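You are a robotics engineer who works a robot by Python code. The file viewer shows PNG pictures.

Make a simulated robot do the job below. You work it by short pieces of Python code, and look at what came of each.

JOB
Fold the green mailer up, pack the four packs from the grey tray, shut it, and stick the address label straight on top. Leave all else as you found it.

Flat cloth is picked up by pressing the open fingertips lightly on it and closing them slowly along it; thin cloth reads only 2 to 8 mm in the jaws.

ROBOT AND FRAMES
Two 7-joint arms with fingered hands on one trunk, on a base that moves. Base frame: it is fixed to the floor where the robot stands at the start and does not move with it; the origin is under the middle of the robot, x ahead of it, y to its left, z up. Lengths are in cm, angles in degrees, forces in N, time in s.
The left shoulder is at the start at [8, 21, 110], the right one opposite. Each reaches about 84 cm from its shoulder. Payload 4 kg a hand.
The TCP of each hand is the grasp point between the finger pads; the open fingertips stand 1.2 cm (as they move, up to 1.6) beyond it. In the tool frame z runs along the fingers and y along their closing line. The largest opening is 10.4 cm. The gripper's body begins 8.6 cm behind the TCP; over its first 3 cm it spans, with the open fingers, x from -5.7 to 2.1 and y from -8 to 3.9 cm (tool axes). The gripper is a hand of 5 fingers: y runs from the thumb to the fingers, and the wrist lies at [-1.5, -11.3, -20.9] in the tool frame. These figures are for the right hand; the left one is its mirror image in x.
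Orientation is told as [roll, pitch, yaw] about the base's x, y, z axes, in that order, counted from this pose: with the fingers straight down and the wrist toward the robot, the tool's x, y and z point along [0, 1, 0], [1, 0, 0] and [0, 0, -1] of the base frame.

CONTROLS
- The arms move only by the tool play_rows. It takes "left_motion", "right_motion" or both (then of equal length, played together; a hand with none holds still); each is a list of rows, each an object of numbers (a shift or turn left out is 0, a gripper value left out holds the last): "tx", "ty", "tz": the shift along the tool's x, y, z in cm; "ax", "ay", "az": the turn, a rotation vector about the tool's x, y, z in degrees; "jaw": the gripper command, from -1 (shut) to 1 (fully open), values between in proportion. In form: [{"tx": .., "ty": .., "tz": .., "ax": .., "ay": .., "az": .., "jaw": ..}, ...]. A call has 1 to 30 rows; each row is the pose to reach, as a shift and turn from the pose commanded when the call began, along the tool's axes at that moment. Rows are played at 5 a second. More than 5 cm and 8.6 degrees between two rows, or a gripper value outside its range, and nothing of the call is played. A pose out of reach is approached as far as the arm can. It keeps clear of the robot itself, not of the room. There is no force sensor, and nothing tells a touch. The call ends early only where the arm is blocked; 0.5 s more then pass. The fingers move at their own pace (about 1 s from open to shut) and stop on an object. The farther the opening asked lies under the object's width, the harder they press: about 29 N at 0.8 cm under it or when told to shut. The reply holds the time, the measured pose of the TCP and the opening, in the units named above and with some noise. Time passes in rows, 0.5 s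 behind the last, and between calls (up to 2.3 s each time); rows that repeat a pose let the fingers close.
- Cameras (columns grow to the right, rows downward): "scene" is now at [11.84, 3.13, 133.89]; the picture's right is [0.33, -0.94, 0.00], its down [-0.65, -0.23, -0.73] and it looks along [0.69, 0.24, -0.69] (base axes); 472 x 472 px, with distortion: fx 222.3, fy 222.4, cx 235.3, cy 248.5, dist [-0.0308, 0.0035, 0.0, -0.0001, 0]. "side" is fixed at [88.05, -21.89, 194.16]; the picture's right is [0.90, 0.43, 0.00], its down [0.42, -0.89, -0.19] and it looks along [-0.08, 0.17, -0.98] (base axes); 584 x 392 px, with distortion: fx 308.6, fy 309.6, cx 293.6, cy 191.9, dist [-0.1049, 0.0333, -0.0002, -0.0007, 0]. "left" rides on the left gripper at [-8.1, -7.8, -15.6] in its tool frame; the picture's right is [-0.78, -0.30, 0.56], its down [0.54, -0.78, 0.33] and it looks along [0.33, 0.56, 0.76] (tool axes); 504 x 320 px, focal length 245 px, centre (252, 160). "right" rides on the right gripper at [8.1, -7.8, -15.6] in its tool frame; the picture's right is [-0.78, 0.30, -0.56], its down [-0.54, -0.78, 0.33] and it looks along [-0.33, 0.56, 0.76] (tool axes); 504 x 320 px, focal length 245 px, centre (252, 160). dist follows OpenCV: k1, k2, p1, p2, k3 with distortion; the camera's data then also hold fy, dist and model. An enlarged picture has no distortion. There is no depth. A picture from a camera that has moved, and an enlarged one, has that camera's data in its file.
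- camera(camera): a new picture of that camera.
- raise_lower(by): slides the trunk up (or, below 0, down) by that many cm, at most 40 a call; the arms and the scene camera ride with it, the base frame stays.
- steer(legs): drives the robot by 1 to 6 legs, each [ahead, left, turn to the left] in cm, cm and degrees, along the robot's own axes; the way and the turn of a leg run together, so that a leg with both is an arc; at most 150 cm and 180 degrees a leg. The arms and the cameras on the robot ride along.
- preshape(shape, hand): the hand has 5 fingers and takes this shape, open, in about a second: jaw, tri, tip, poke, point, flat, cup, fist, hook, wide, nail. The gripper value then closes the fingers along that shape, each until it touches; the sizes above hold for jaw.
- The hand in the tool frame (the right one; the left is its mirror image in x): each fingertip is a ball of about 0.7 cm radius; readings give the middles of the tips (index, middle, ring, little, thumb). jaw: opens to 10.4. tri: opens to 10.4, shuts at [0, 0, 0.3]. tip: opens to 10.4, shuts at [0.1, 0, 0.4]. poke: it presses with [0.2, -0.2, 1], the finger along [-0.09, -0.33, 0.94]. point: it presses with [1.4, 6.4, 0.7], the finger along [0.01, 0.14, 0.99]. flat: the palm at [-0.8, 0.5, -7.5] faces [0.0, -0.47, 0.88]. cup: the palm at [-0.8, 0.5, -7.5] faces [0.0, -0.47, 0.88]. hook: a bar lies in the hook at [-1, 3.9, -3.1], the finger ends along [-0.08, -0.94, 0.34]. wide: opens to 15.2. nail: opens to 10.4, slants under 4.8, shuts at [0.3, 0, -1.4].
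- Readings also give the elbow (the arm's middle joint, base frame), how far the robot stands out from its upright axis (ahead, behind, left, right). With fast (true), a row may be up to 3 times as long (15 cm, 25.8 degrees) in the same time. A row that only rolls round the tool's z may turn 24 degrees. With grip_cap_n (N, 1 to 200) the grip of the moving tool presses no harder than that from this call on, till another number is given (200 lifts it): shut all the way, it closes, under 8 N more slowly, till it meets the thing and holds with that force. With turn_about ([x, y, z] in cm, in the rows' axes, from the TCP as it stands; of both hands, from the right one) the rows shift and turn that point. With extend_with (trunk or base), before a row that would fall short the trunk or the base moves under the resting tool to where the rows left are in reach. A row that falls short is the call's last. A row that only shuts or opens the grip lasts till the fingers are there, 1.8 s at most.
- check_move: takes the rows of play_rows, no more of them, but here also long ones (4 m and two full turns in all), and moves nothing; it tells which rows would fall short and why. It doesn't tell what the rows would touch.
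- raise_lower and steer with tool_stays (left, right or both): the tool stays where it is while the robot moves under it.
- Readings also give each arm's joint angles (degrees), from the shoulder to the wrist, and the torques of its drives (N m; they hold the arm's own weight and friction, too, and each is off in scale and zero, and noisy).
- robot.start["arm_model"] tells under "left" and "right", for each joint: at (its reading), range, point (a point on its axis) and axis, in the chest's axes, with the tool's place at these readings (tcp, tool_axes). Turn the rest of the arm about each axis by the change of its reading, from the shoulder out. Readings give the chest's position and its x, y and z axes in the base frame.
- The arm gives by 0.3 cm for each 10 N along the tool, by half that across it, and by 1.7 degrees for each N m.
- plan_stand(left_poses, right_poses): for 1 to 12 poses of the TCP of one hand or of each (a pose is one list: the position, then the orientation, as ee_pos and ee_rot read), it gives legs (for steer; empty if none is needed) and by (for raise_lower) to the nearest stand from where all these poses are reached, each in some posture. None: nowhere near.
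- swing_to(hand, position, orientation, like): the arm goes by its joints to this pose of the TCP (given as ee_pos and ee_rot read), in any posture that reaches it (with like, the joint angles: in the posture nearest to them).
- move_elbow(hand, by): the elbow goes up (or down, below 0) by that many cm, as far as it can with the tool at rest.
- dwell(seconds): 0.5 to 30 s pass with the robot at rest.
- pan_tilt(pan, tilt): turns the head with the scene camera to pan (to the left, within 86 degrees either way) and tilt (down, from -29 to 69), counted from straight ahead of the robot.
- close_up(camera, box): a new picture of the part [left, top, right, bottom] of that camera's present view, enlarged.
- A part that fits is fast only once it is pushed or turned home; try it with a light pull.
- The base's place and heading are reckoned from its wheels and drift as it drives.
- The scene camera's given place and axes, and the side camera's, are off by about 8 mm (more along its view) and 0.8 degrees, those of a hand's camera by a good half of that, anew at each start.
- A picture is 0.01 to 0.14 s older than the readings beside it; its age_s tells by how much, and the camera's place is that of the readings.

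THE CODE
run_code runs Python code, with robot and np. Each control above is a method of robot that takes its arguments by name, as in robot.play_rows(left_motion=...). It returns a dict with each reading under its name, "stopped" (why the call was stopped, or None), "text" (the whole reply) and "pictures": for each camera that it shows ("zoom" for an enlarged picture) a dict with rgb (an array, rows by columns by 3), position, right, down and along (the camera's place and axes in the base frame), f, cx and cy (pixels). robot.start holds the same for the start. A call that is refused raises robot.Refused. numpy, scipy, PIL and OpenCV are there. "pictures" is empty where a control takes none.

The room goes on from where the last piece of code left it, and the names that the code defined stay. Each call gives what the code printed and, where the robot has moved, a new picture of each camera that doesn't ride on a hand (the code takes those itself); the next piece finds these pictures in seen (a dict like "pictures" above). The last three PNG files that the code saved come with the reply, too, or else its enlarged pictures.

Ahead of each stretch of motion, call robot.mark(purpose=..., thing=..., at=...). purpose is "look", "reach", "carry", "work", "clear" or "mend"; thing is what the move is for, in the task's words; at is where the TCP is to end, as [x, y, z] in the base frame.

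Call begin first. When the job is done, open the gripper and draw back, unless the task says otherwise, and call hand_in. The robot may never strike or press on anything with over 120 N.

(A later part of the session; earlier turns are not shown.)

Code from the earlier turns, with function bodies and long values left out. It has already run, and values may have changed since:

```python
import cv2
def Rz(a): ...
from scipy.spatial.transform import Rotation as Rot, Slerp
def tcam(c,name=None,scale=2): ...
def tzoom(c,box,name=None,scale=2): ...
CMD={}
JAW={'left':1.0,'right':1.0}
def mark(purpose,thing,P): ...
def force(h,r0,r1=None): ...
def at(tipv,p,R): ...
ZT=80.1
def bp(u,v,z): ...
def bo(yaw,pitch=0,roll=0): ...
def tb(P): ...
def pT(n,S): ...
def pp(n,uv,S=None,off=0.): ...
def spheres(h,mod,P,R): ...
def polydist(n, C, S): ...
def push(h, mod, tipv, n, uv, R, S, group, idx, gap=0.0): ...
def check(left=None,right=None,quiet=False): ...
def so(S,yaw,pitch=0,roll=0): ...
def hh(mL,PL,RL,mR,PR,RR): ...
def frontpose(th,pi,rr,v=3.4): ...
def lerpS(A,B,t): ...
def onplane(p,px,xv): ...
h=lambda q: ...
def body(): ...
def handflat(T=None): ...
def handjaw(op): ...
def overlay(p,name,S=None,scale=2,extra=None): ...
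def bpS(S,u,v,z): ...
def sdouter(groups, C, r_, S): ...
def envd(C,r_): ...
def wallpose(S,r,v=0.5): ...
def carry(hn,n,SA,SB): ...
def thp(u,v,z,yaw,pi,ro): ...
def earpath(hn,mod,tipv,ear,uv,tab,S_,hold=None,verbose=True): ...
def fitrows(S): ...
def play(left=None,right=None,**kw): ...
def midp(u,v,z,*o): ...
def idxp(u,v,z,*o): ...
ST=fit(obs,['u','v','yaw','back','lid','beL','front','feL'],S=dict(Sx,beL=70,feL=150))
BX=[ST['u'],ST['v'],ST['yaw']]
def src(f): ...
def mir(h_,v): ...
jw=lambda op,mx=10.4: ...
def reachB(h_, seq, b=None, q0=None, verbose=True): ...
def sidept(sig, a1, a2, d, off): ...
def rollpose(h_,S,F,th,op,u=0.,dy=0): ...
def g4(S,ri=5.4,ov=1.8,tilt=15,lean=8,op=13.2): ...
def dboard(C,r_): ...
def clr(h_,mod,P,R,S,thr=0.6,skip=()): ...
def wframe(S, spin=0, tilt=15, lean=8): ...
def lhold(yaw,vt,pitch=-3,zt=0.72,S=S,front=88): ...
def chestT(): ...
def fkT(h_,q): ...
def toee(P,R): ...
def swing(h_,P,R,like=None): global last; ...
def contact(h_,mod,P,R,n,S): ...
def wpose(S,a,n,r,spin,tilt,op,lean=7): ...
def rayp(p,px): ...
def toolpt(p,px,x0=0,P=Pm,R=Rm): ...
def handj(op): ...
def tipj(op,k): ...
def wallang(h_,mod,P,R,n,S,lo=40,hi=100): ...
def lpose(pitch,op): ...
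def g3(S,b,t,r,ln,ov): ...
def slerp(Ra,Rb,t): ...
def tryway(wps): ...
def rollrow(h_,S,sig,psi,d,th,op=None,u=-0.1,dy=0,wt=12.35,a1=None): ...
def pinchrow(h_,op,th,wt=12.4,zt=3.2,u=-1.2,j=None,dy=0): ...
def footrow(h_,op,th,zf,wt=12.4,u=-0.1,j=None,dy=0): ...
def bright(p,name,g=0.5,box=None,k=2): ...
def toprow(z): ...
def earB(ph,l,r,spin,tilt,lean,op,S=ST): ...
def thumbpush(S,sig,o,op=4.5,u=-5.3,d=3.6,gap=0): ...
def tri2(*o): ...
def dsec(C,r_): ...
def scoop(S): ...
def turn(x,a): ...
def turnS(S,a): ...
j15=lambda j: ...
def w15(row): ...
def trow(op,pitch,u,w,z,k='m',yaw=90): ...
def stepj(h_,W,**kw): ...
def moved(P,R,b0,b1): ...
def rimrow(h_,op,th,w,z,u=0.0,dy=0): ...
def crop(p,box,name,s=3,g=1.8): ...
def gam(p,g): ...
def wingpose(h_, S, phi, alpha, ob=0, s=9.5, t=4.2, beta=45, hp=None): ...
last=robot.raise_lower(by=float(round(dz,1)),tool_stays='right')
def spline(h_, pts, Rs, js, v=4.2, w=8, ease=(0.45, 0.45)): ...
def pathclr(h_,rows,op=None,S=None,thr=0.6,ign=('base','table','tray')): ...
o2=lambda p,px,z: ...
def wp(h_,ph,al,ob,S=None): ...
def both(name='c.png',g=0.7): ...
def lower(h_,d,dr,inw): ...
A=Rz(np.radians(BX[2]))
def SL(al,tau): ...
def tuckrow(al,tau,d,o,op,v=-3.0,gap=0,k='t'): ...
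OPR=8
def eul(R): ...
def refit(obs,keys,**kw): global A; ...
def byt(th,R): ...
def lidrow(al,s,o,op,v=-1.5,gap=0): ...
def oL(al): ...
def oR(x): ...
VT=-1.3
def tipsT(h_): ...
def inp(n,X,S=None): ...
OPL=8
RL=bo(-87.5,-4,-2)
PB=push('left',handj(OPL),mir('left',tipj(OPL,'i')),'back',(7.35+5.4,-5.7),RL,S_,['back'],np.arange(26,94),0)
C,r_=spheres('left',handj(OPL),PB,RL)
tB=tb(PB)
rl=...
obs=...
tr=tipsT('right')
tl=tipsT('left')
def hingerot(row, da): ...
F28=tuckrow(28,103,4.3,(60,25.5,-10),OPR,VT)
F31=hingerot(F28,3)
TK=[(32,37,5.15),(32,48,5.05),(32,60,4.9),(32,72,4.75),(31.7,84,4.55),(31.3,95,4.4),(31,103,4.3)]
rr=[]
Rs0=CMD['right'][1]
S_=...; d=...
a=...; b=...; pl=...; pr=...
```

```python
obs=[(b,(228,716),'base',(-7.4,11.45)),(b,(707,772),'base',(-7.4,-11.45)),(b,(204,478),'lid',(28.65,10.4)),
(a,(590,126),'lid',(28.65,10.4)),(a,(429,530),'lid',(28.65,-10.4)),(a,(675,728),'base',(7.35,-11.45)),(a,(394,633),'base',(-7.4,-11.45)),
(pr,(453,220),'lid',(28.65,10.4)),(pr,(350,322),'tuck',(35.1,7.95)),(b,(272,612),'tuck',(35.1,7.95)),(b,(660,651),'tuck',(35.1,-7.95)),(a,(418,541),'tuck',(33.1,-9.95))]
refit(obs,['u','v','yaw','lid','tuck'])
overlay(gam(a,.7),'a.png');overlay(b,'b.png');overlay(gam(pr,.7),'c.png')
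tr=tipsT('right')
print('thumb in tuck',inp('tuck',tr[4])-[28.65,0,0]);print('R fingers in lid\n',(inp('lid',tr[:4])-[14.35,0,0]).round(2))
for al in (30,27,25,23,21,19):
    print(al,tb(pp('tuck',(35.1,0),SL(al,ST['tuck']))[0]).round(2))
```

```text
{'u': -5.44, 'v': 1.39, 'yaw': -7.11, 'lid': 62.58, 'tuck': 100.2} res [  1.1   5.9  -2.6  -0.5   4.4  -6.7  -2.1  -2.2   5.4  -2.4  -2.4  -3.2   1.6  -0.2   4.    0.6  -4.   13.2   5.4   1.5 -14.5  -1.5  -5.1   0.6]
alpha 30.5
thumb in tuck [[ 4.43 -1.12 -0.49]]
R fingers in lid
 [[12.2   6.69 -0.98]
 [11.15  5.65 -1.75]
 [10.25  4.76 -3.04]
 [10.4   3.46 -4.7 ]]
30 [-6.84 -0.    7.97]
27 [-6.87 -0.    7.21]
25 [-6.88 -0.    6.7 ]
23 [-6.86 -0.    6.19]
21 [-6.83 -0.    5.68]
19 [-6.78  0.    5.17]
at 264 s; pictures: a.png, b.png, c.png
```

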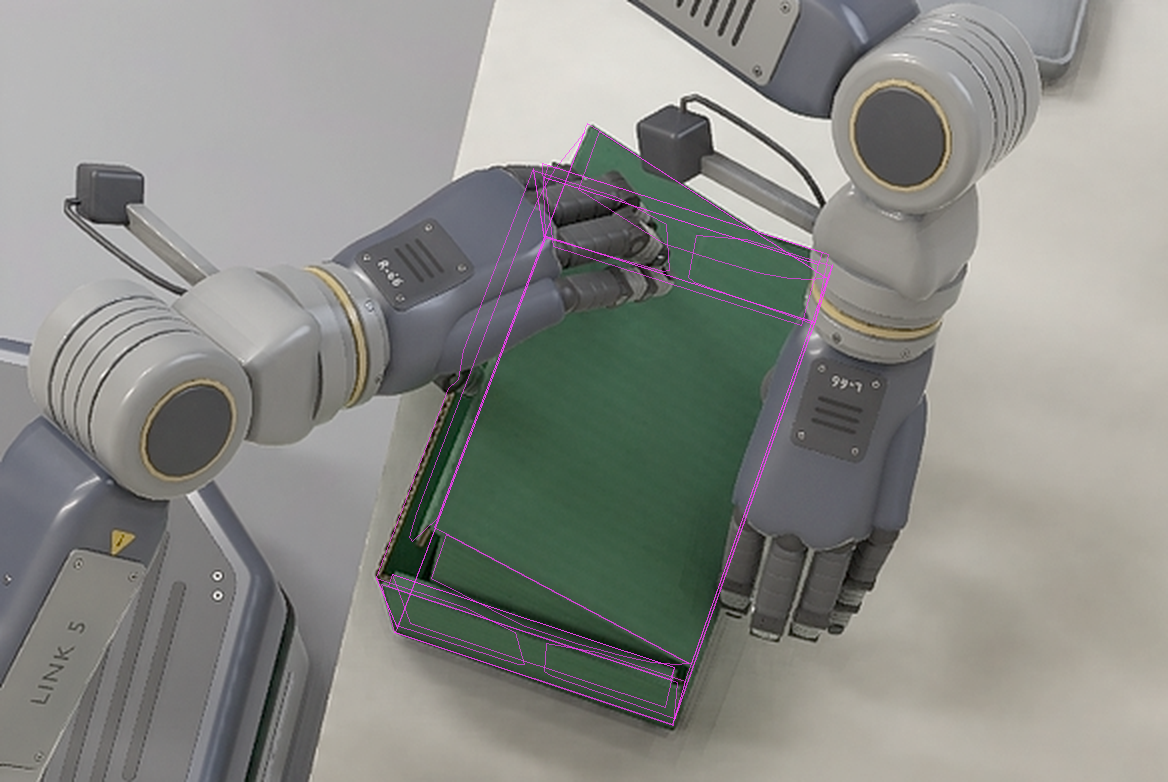

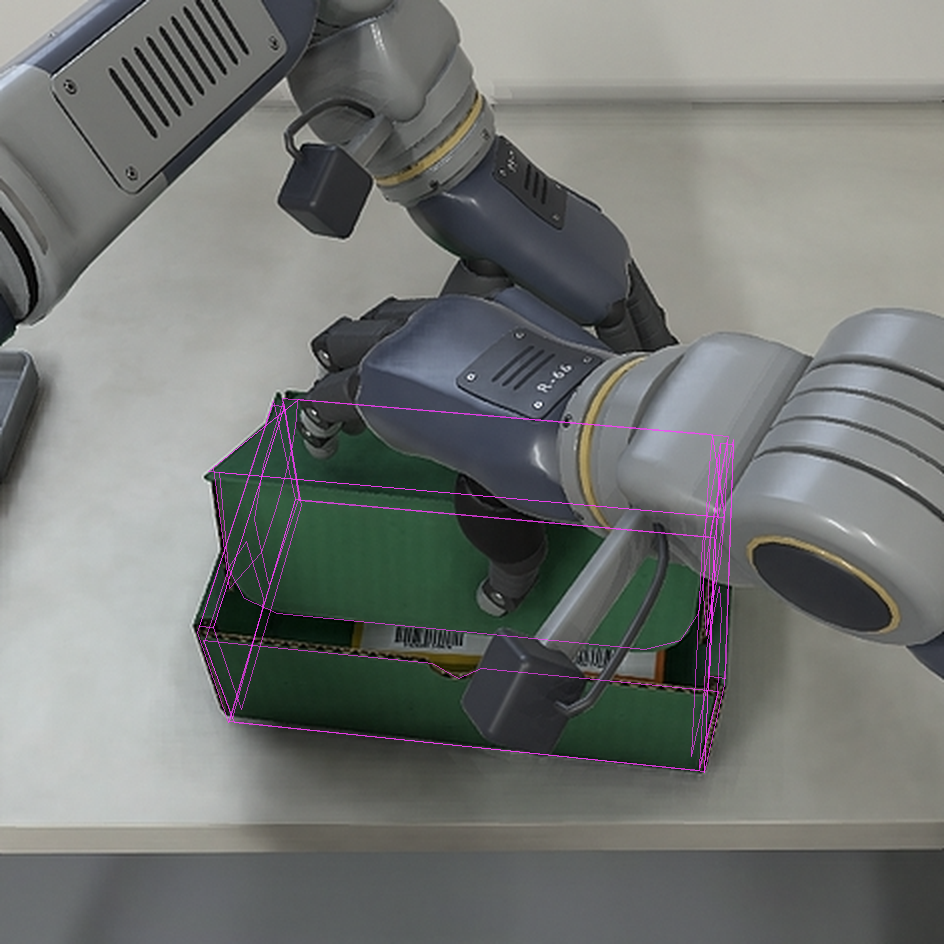

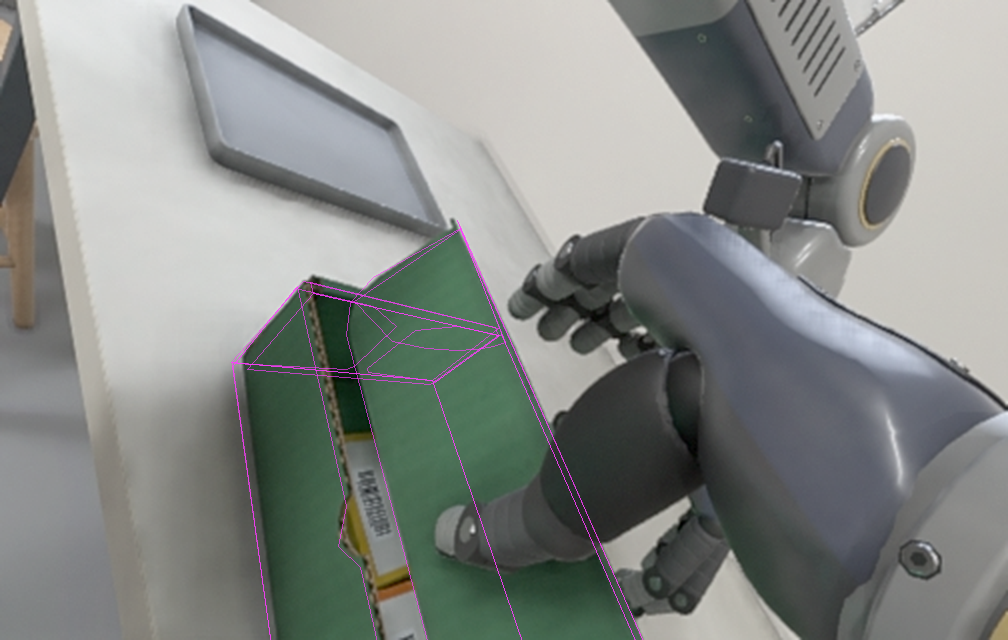

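```python
ST.update(u=-5.34,v=1.42,yaw=-7.6);BX[:]=[ST['u'],ST['v'],ST['yaw']];A=Rz(np.radians(BX[2]))
def tauwall(al):
    for ta in np.arange(105,80,-0.5):
        X=pp('tuck',(35.1,0),SL(al,ta))[0]
        if inp('front',X)[0][2]<0.3: return ta
    return 80
base=(CMD['right'][0].copy(),CMD['right'][1].copy(),JAW['right'])
st1=[hingerot(base,-x) for x in (2.5,5.5,8.5)]
al0=30.5-8.5
i0=inp('lid',st1[-1][0]+st1[-1][1]@tipj(8,'i'),SL(al0,100))[0]-[14.35,0,0];print('index',i0.round(2),eul(st1[-1][1]) if 'eul' in globals() else '')
Rend=bo(54,1,-6)
st2=[]
for al,x in [(20.5,0.22),(17.5,0.42),(14,0.6),(10,0.75),(6,0.88),(2.5,0.96),(-0.5,1),(-1.6,1)]:
    R=slerp(st1[-1][1],Rend,x);S_=SL(al,tauwall(al))
    P=push('right',handj(8),tipj(8,'i'),'lid',(14.35+12.2,i0[1]),R,S_,['lid'],np.arange(26,78),0)
    print(al,tauwall(al),tb(P).round(2),'thumb',tb(P+R@tipj(8,'t')).round(2),clr('right',handj(8),P,R,S_,0.8),hh(handj(OPL),*CMD['left'],handj(OPR),P,R))
    st2.append((P+[0,0,-0.1],R,JAW['right']))
for r_,al in zip(st1,(28,25,22)): print(al,'thumb',tb(r_[0]+r_[1]@tipj(8,'t')).round(2),clr('right',handj(8),r_[0],r_[1],SL(al,102),0.8))
print(check(right=st1+st2))
```

```text
index [12.17  6.52 -1.25] [ 55.  28. -15.]
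20.5 94.5 [-5.26  2.33 10.59] thumb [-7.37 -1.43  8.54] {'front': (0.76, 93), 'lid': (0.0, 38), 'tuck': (-0.19, 93)} 3.6
17.5 94.0 [-5.68  2.3  10.42] thumb [-8.01 -1.54  8.78] {'lid': (0.0, 38), 'tuck': (0.58, 93)} 3.6
14 93.0 [-6.05  2.29 10.1 ] thumb [-8.55 -1.58  8.85] {'lid': (-0.0, 38)} 3.83
10 91.5 [-6.37  2.31  9.61] thumb [-8.99 -1.58  8.69] {'lid': (0.0, 38)} 4.32
6 89.5 [-6.6   2.34  9.06] thumb [-9.31 -1.55  8.44] {'lid': (-0.0, 38)} 4.92
2.5 87.0 [-6.74  2.36  8.5 ] thumb [-9.49 -1.52  8.06] {'lid': (0.0, 38)} 5.29
-0.5 84.5 [-6.8   2.37  7.95] thumb [-9.58 -1.5   7.6 ] {'lid': (-0.0, 38)} 5.63
-1.6 83.5 [-6.81  2.37  7.72] thumb [-9.59 -1.5   7.37] {'lid': (0.0, 38)} 5.82
28 thumb [-6.31 -1.24  9.83] {'lid': (0.43, 38), 'tuck': (-0.58, 93)}
25 thumb [-6.45 -1.24  9.09] {'lid': (0.43, 38), 'tuck': (-0.58, 93)}
22 thumb [-6.54 -1.24  8.35] {'lid': (0.43, 38), 'tuck': (-0.58, 93)}
True
at 264 s; pictures: scene, side
```

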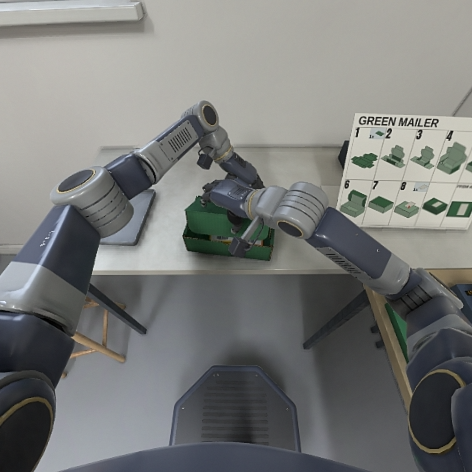

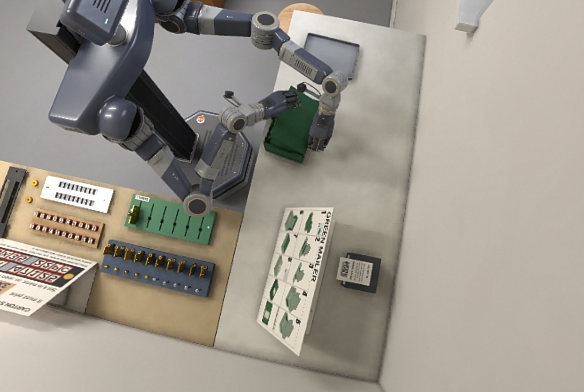

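```python
st1=[hingerot(base,-x) for x in (3,6.5,9.5)]
R0=last
mark('work','lid of the mailer',st2[3][0])
play(right=st1+st2[:4])
print(force('left',R0).round(1),force('right',R0).round(1))
a=tzoom('side',[240,70,340,170],'a.png');b=tzoom('scene',[150,130,310,290],'b.png')
pr=tcam('right');pl=tcam('left');both()
```

```text
right pos [-11.53   4.57  89.96] err [-0.18  0.02  0.15] rerr [ 0.06  0.07 -0.36] w 8.21 
   q [ 21.2  59.7 -70.3 108.8  38.5 -78.2  22.7] tq [-0.39  8.74  3.1   2.83  0.15  0.23 -0.07]
[-1.7  0.   0.4] [ 4.4 -0.7  0.6]
at 265 s; pictures: scene, side, a.png, b.png, c.png
```

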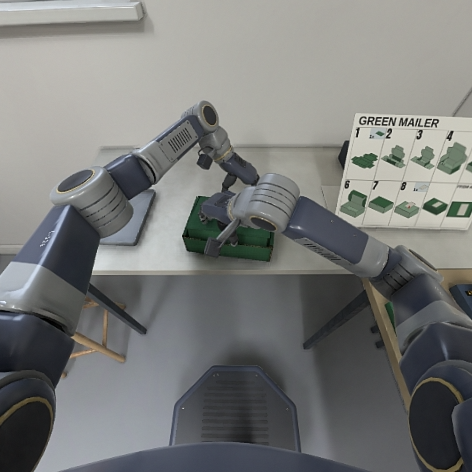

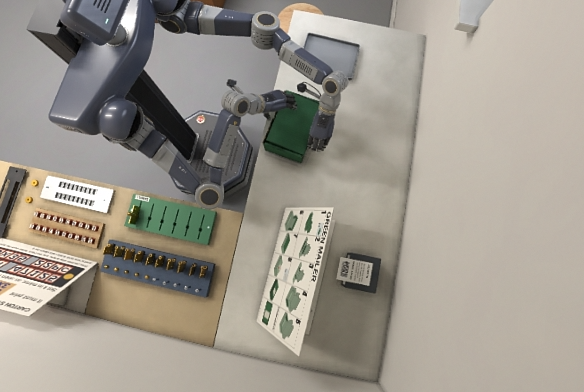

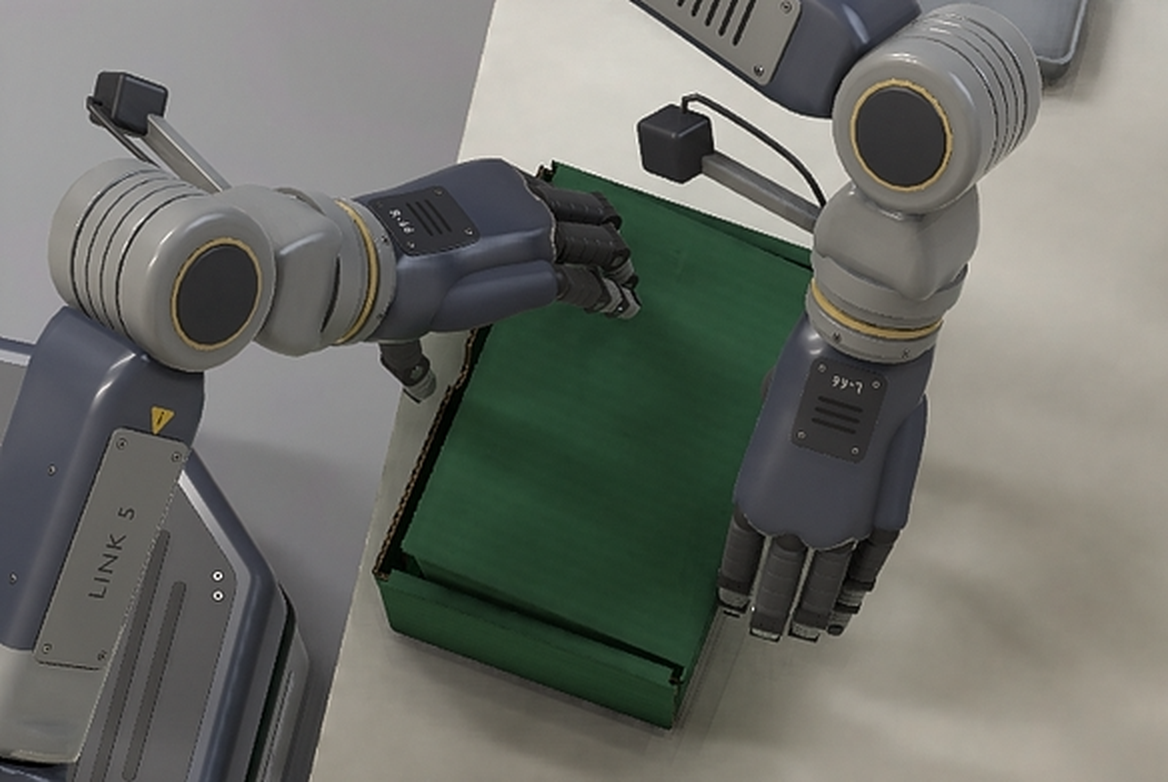

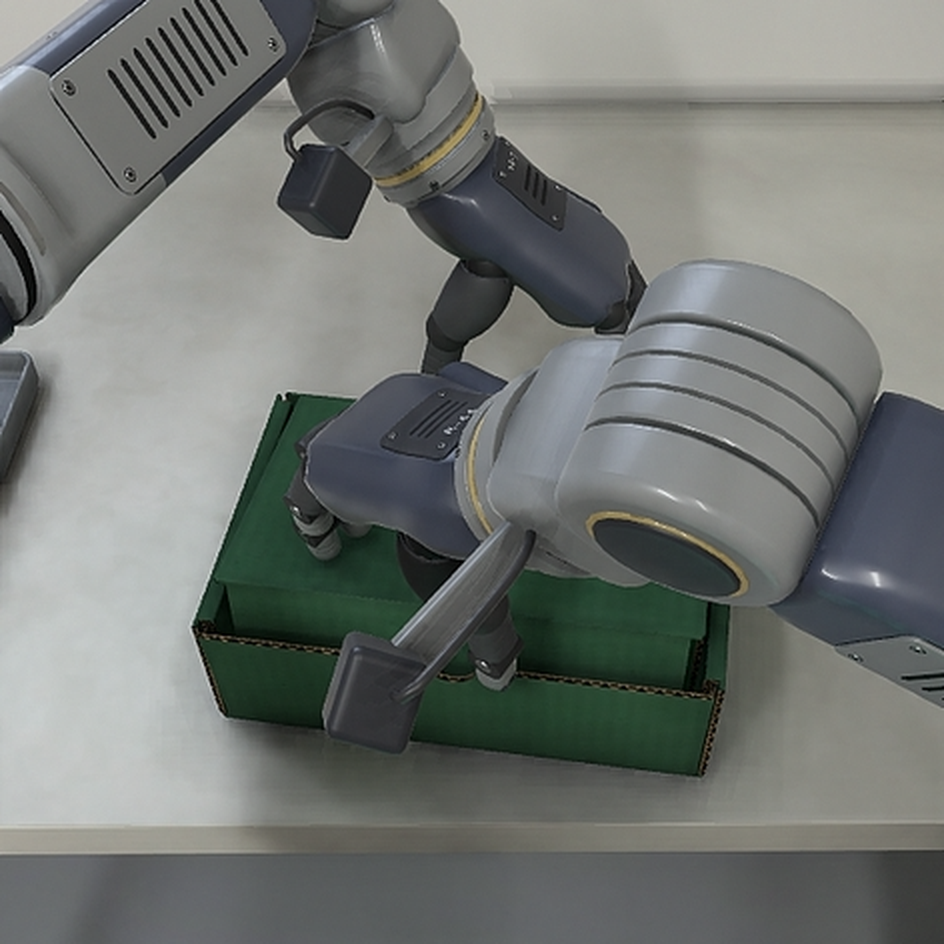

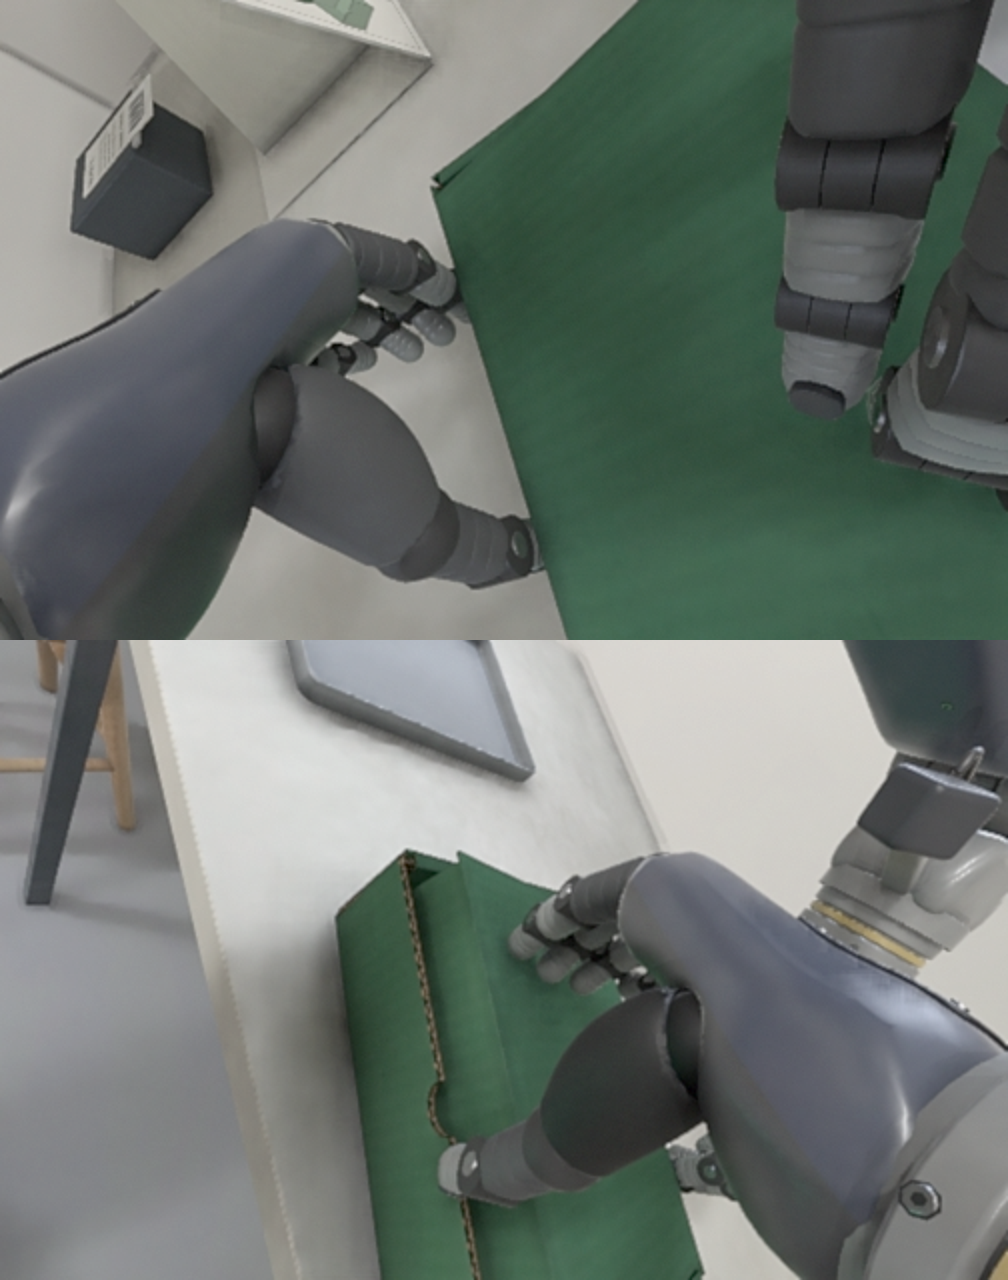

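```python
rows=[(p+[0,0,dz],R,j) for (p,R,j),dz in zip(st2[4:],(0,-0.05,-0.12,-0.2))]
R0=last
mark('work','lid of the mailer',rows[-1][0])
play(right=rows)
print(force('left',R0).round(1),force('right',R0).round(1))
a=tzoom('side',[240,70,340,170],'a.png');b=tzoom('scene',[150,130,310,290],'b.png')
pr=tcam('right');pl=tcam('left');both()
tr=tipsT('right');print(np.array([tb(x) for x in tr]).round(2))
```

```text
right pos [-11.91   4.7   87.99] err [-0.13  0.03  0.27] rerr [ 0.58 -0.41  0.  ] w 8.02 
   q [ 18.1  60.5 -69.8 104.2  41.8 -81.6  23.1] tq [ 0.95  7.16  1.63  1.12 -0.01 -0.53 -0.22]
[-0.5  1.1  0.4] [-1.7  1.9  6.2]
[[-4.66  6.52  7.43]
 [-3.32  5.46  7.53]
 [-1.81  4.67  8.1 ]
 [-0.78  3.8   9.75]
 [-9.74 -1.43  7.19]]
at 267 s; pictures: scene, side, a.png, b.png, c.png
```

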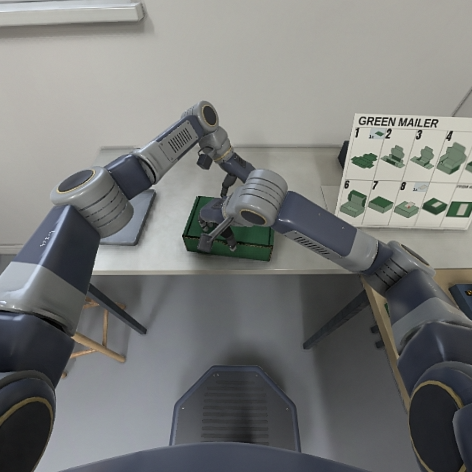

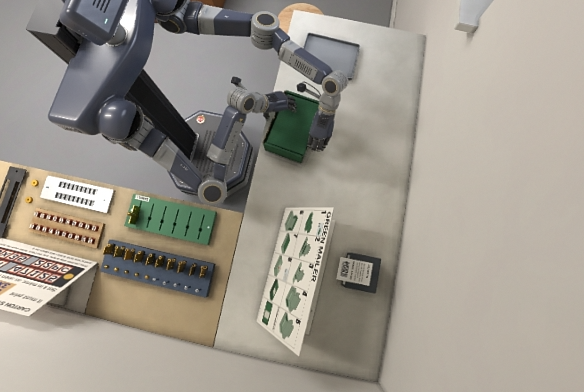

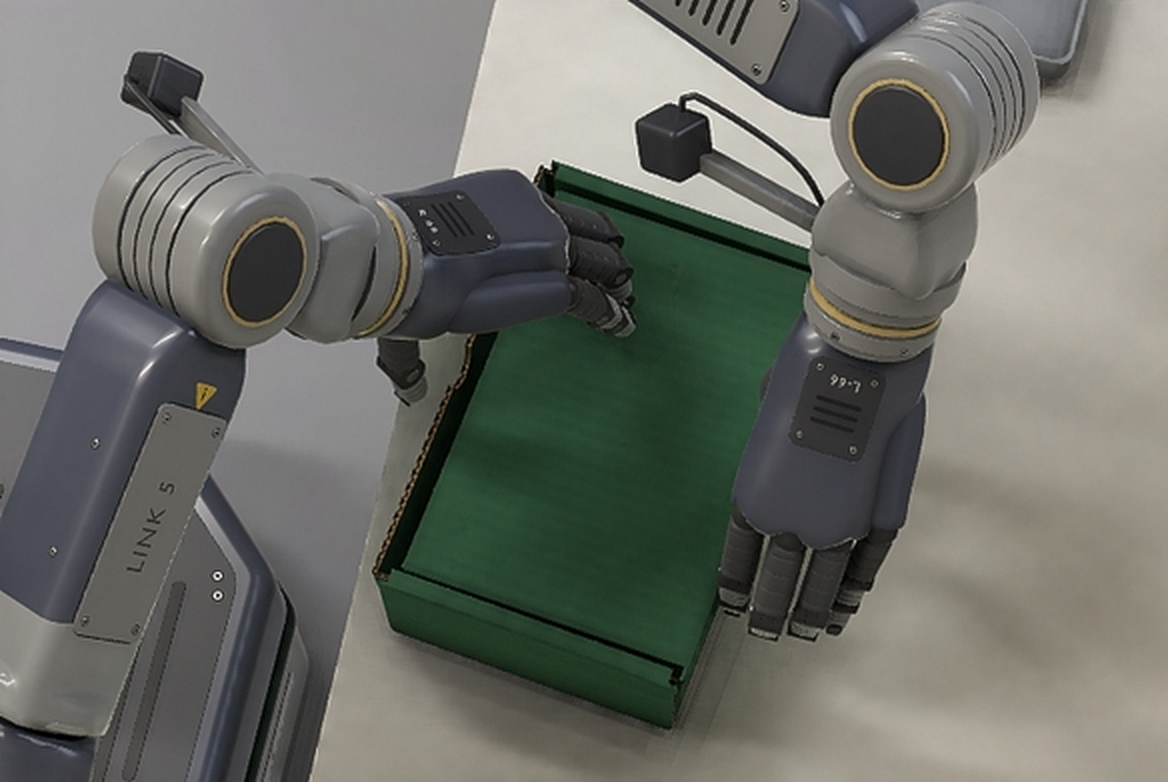

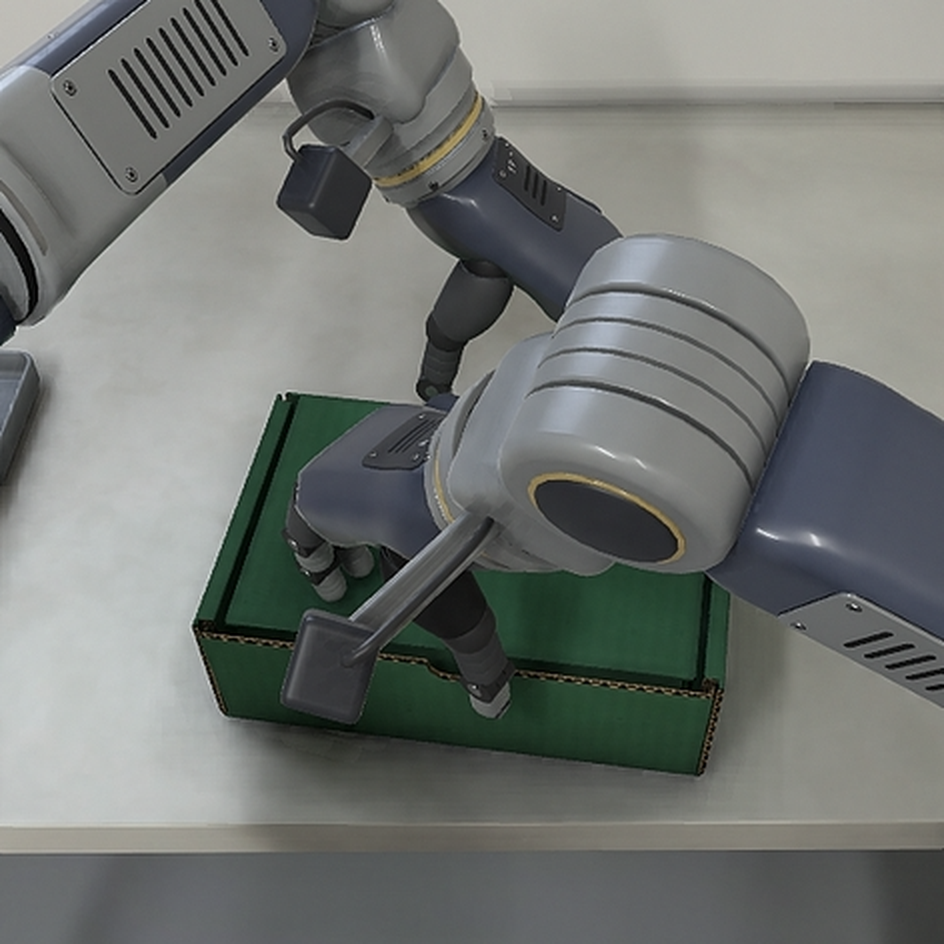

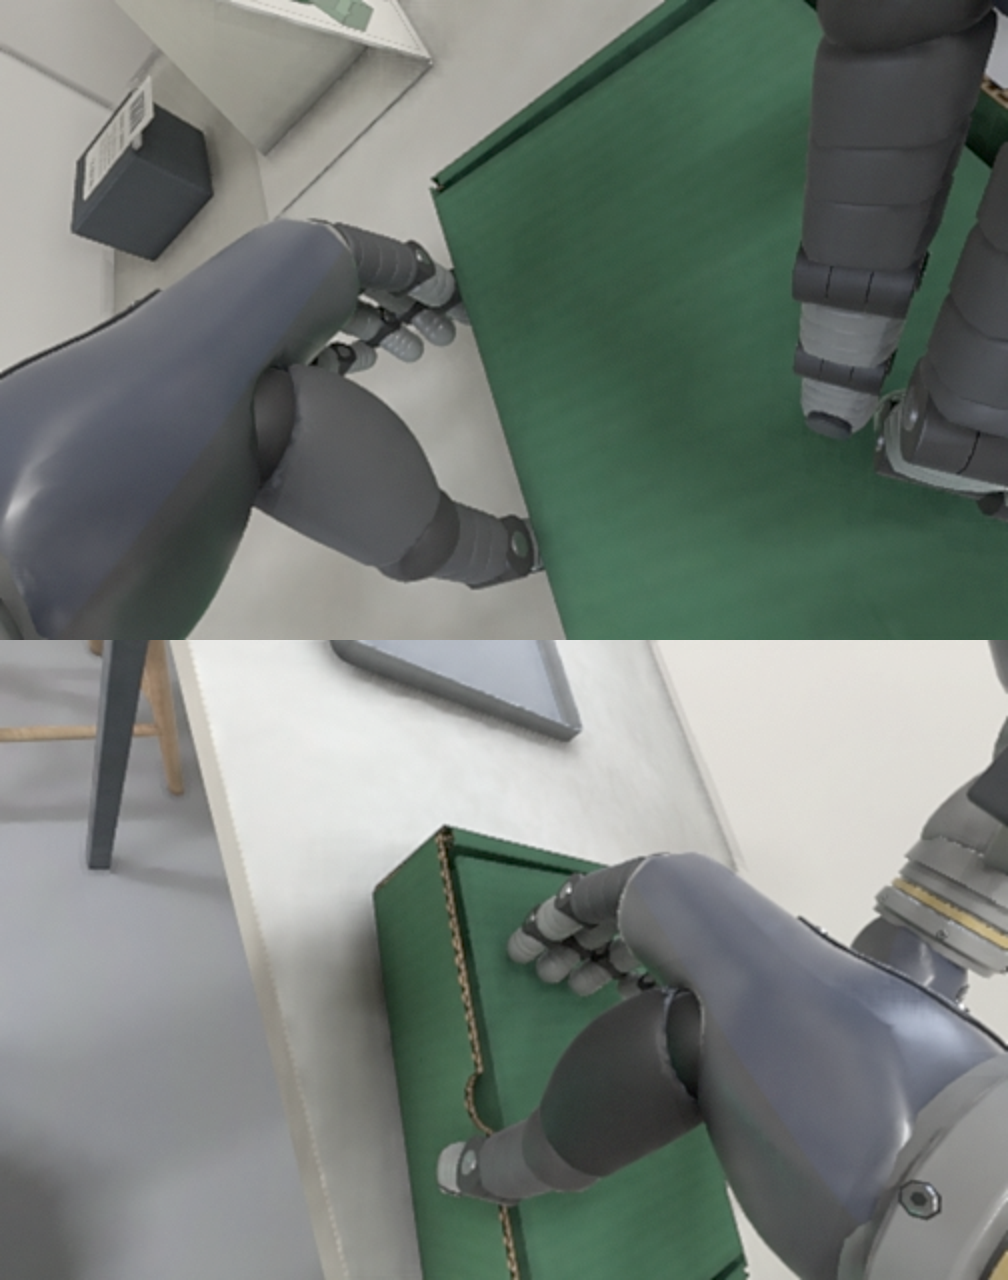

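```python
LD2=tzoom('left',[25,28,125,138],'a.png')
SD2=tzoom('side',[322,238,398,304],'b.png')
bd=tzoom('scene',[380,170,472,235],'c.png')
print(LD2['rgb'].shape,SD2['rgb'].shape,LD2['position'],SD2['position'])
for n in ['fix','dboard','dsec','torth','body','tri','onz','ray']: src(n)
```

```text
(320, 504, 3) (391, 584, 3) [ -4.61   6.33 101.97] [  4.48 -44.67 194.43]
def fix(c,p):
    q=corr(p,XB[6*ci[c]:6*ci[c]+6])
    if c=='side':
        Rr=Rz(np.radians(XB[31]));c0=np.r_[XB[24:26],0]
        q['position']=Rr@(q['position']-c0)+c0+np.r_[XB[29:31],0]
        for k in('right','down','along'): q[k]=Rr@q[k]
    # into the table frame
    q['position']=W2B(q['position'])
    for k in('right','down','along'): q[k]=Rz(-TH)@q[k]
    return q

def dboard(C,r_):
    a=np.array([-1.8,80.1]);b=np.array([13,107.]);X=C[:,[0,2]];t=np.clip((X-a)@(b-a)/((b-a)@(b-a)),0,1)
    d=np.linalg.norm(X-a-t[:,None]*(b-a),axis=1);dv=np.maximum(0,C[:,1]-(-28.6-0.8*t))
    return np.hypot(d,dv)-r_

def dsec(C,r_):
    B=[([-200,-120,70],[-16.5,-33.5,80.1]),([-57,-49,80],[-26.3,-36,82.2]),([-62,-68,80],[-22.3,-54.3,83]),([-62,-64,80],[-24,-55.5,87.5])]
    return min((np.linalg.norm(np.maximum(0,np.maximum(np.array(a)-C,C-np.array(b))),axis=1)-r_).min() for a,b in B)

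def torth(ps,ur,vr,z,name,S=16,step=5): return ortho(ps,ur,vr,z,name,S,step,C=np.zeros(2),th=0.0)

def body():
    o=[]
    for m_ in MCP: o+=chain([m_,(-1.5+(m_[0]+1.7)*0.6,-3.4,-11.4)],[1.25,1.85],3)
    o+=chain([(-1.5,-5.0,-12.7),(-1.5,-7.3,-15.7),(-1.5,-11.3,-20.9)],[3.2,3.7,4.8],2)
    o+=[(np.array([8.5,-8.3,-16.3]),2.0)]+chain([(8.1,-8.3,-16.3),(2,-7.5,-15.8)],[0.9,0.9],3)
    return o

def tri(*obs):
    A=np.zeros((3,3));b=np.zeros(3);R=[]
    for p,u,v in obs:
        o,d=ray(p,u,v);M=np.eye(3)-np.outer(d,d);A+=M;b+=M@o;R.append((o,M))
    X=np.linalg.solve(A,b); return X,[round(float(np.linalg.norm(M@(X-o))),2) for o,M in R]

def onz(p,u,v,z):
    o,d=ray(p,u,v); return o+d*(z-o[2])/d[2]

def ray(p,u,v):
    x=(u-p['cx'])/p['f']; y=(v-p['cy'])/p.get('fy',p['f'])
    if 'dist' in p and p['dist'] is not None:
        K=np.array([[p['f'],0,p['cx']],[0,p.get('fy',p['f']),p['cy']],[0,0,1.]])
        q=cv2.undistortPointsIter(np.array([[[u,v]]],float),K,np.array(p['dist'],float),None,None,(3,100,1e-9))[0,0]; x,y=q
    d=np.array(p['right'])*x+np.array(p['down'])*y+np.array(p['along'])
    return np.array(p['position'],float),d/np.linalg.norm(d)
at 267 s; pictures: a.png, b.png, c.png
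```

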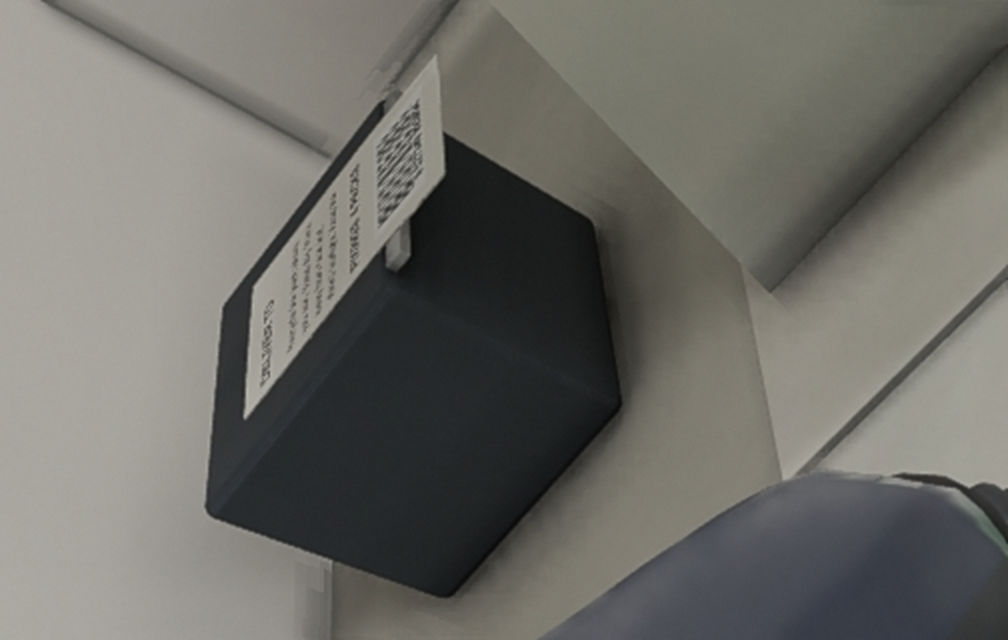

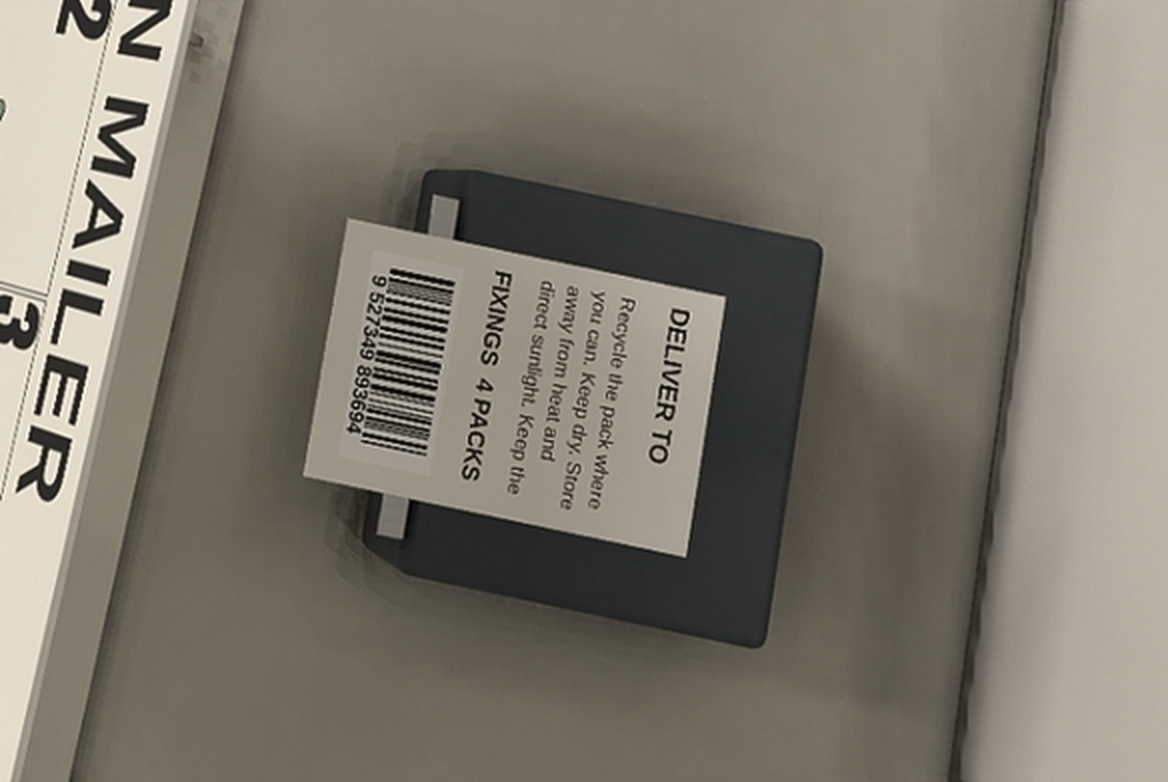

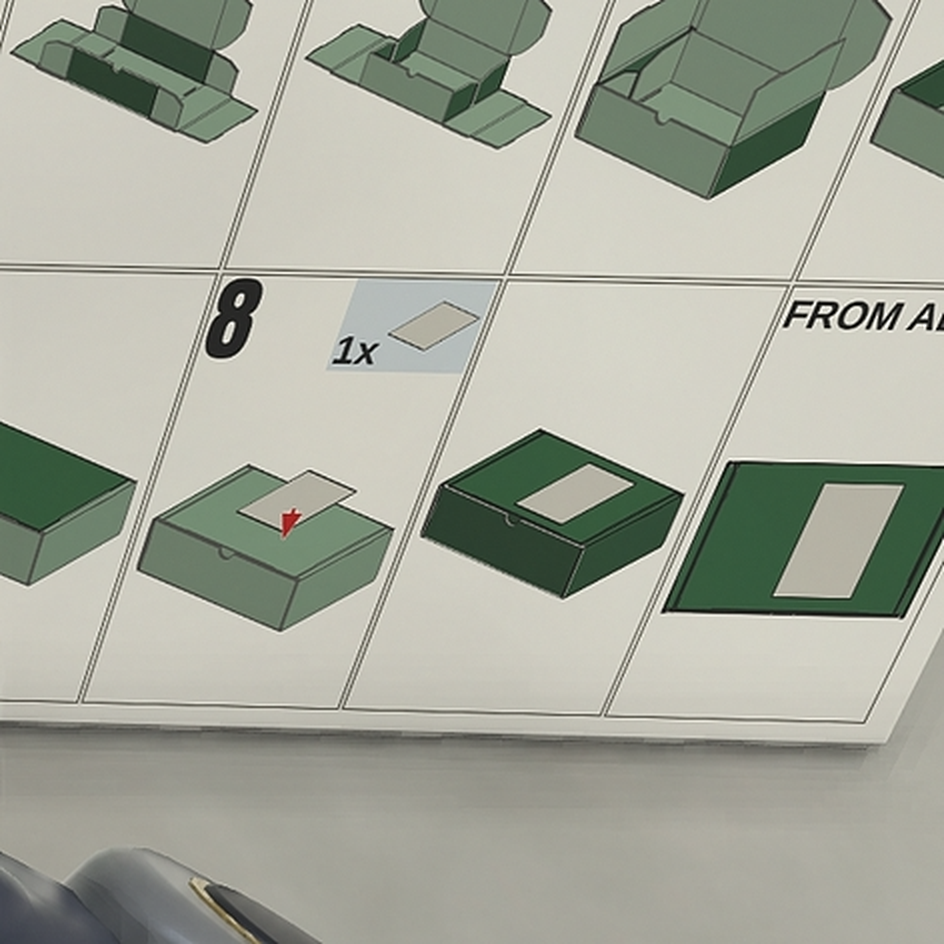

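```python
sb=tzoom('side',[252,290,312,350],'a.png')
bd2=tzoom('scene',[432,188,472,228],'b.png')
for nm,p1,p2 in [('near-left',(444,176),(348,218)),('near-right',(437,55),(303,476)),('far-left',(244,419),(726,296)),('far-right',(252,284),(686,557)),
  ('blk top near-left',(388,284),(470,170)),('blk top far-left',(206,512),(822,241)),('blk top far-right',(223,305),(763,648)),('blk top near-right',(382,101),(402,573)),('blk bot near-left',(622,405),(425,170)),('bar left near top',(386,266),(433,195))]:
    print(nm,tri2((LD2,p1),(SD2,p2)))
print(o2(LD2,(622,405),ZT),o2(LD2,(448,598),ZT),o2(LD2,(593,222),ZT))
```

```text
near-left (array([ 20.33, -42.97,  87.69]), [0.11, 0.11])
near-right (array([ 20.34, -50.52,  87.66]), [0.14, 0.14])
far-left (array([ 31.64, -42.88,  87.92]), [0.08, 0.08])
far-right (array([ 31.62, -50.45,  87.95]), [0.14, 0.14])
blk top near-left (array([ 23.55, -40.89,  87.74]), [0.2, 0.2])
blk top far-left (array([ 34.16, -40.74,  87.82]), [0.12, 0.12])
blk top far-right (array([ 34.27, -52.5 ,  87.74]), [0.13, 0.13])
blk top near-right (array([ 23.74, -52.59,  87.58]), [0.06, 0.06])
blk bot near-left (array([ 23.6 , -40.85,  80.42]), [0.06, 0.06])
bar left near top (array([ 22.97, -41.64,  87.82]), [0.23, 0.23])
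[ 23.96 -41.57  80.1 ] [ 34.96 -41.75  80.1 ] [ 23.9  -53.17  80.1 ]
at 267 s; pictures: a.png, b.png
```

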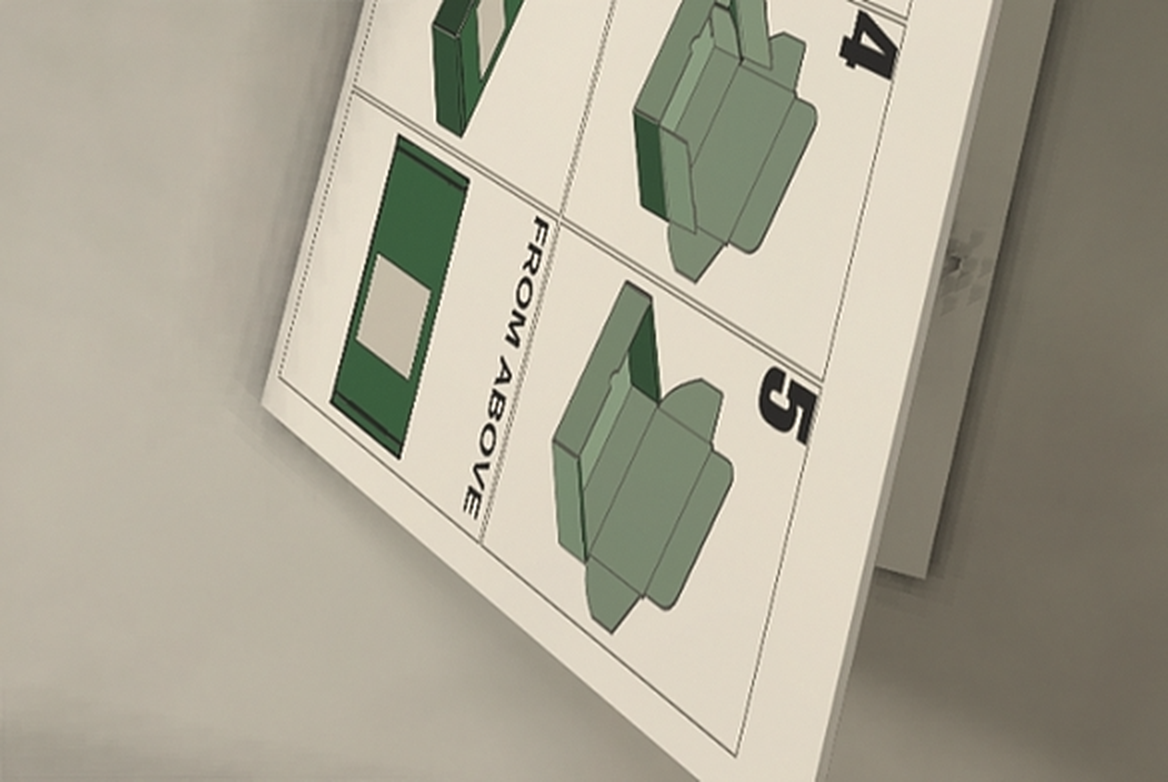

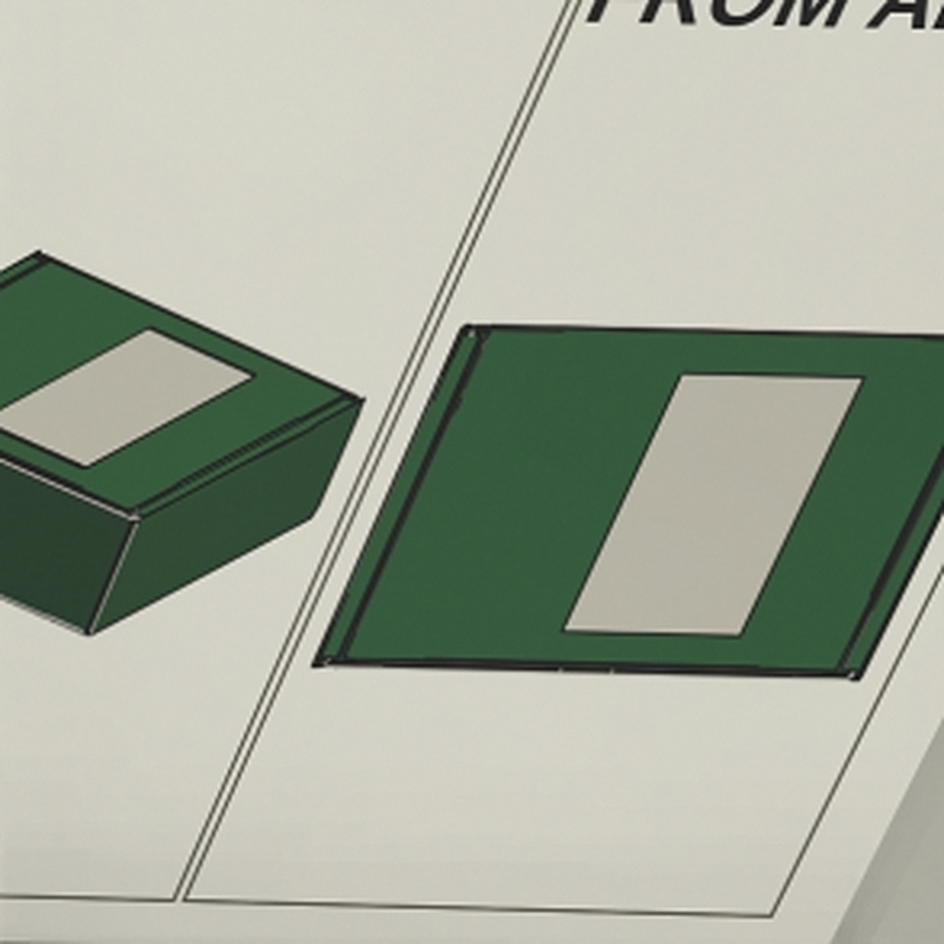

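```python
W_,D_=11.6,7.55
H=cv2.getPerspectiveTransform(np.float32([(400,135),(469,181),(400,458),(332,402)]),np.float32([(-D_,W_),(D_,W_),(D_,-W_),(-D_,-W_)]))
q=cv2.perspectiveTransform(np.float32([[(380,254),(431,291),(409,379),(357,339)]]),H)[0];print(q.round(2),q.mean(0))
H=cv2.getPerspectiveTransform(np.float32([(315,665),(466,325),(1026,337),(859,679)]),np.float32([(-D_,W_),(D_,W_),(D_,-W_),(-D_,-W_)]))
q=cv2.perspectiveTransform(np.float32([[(564,630),(682,374),(864,378),(741,635),(586,671)]]),H)[0];print(q.round(2),q[:4].mean(0))
s0=tzoom('side',[236,190,420,372],'a.png')
s1=tzoom('scene',[300,95,472,260],'b.png')
bright(pl,'c.png',0.7)
```

```text
[[-5.58  1.71]
 [ 5.63  1.73]
 [ 5.63 -5.65]
 [-5.85 -5.7 ]] [-0.04 -1.98]
[[-5.69  1.75]
 [ 5.65  1.77]
 [ 5.65 -5.79]
 [-5.72 -5.77]
 [-7.51  0.02]] [-0.03 -2.01]
at 267 s; pictures: a.png, b.png, c.png
```

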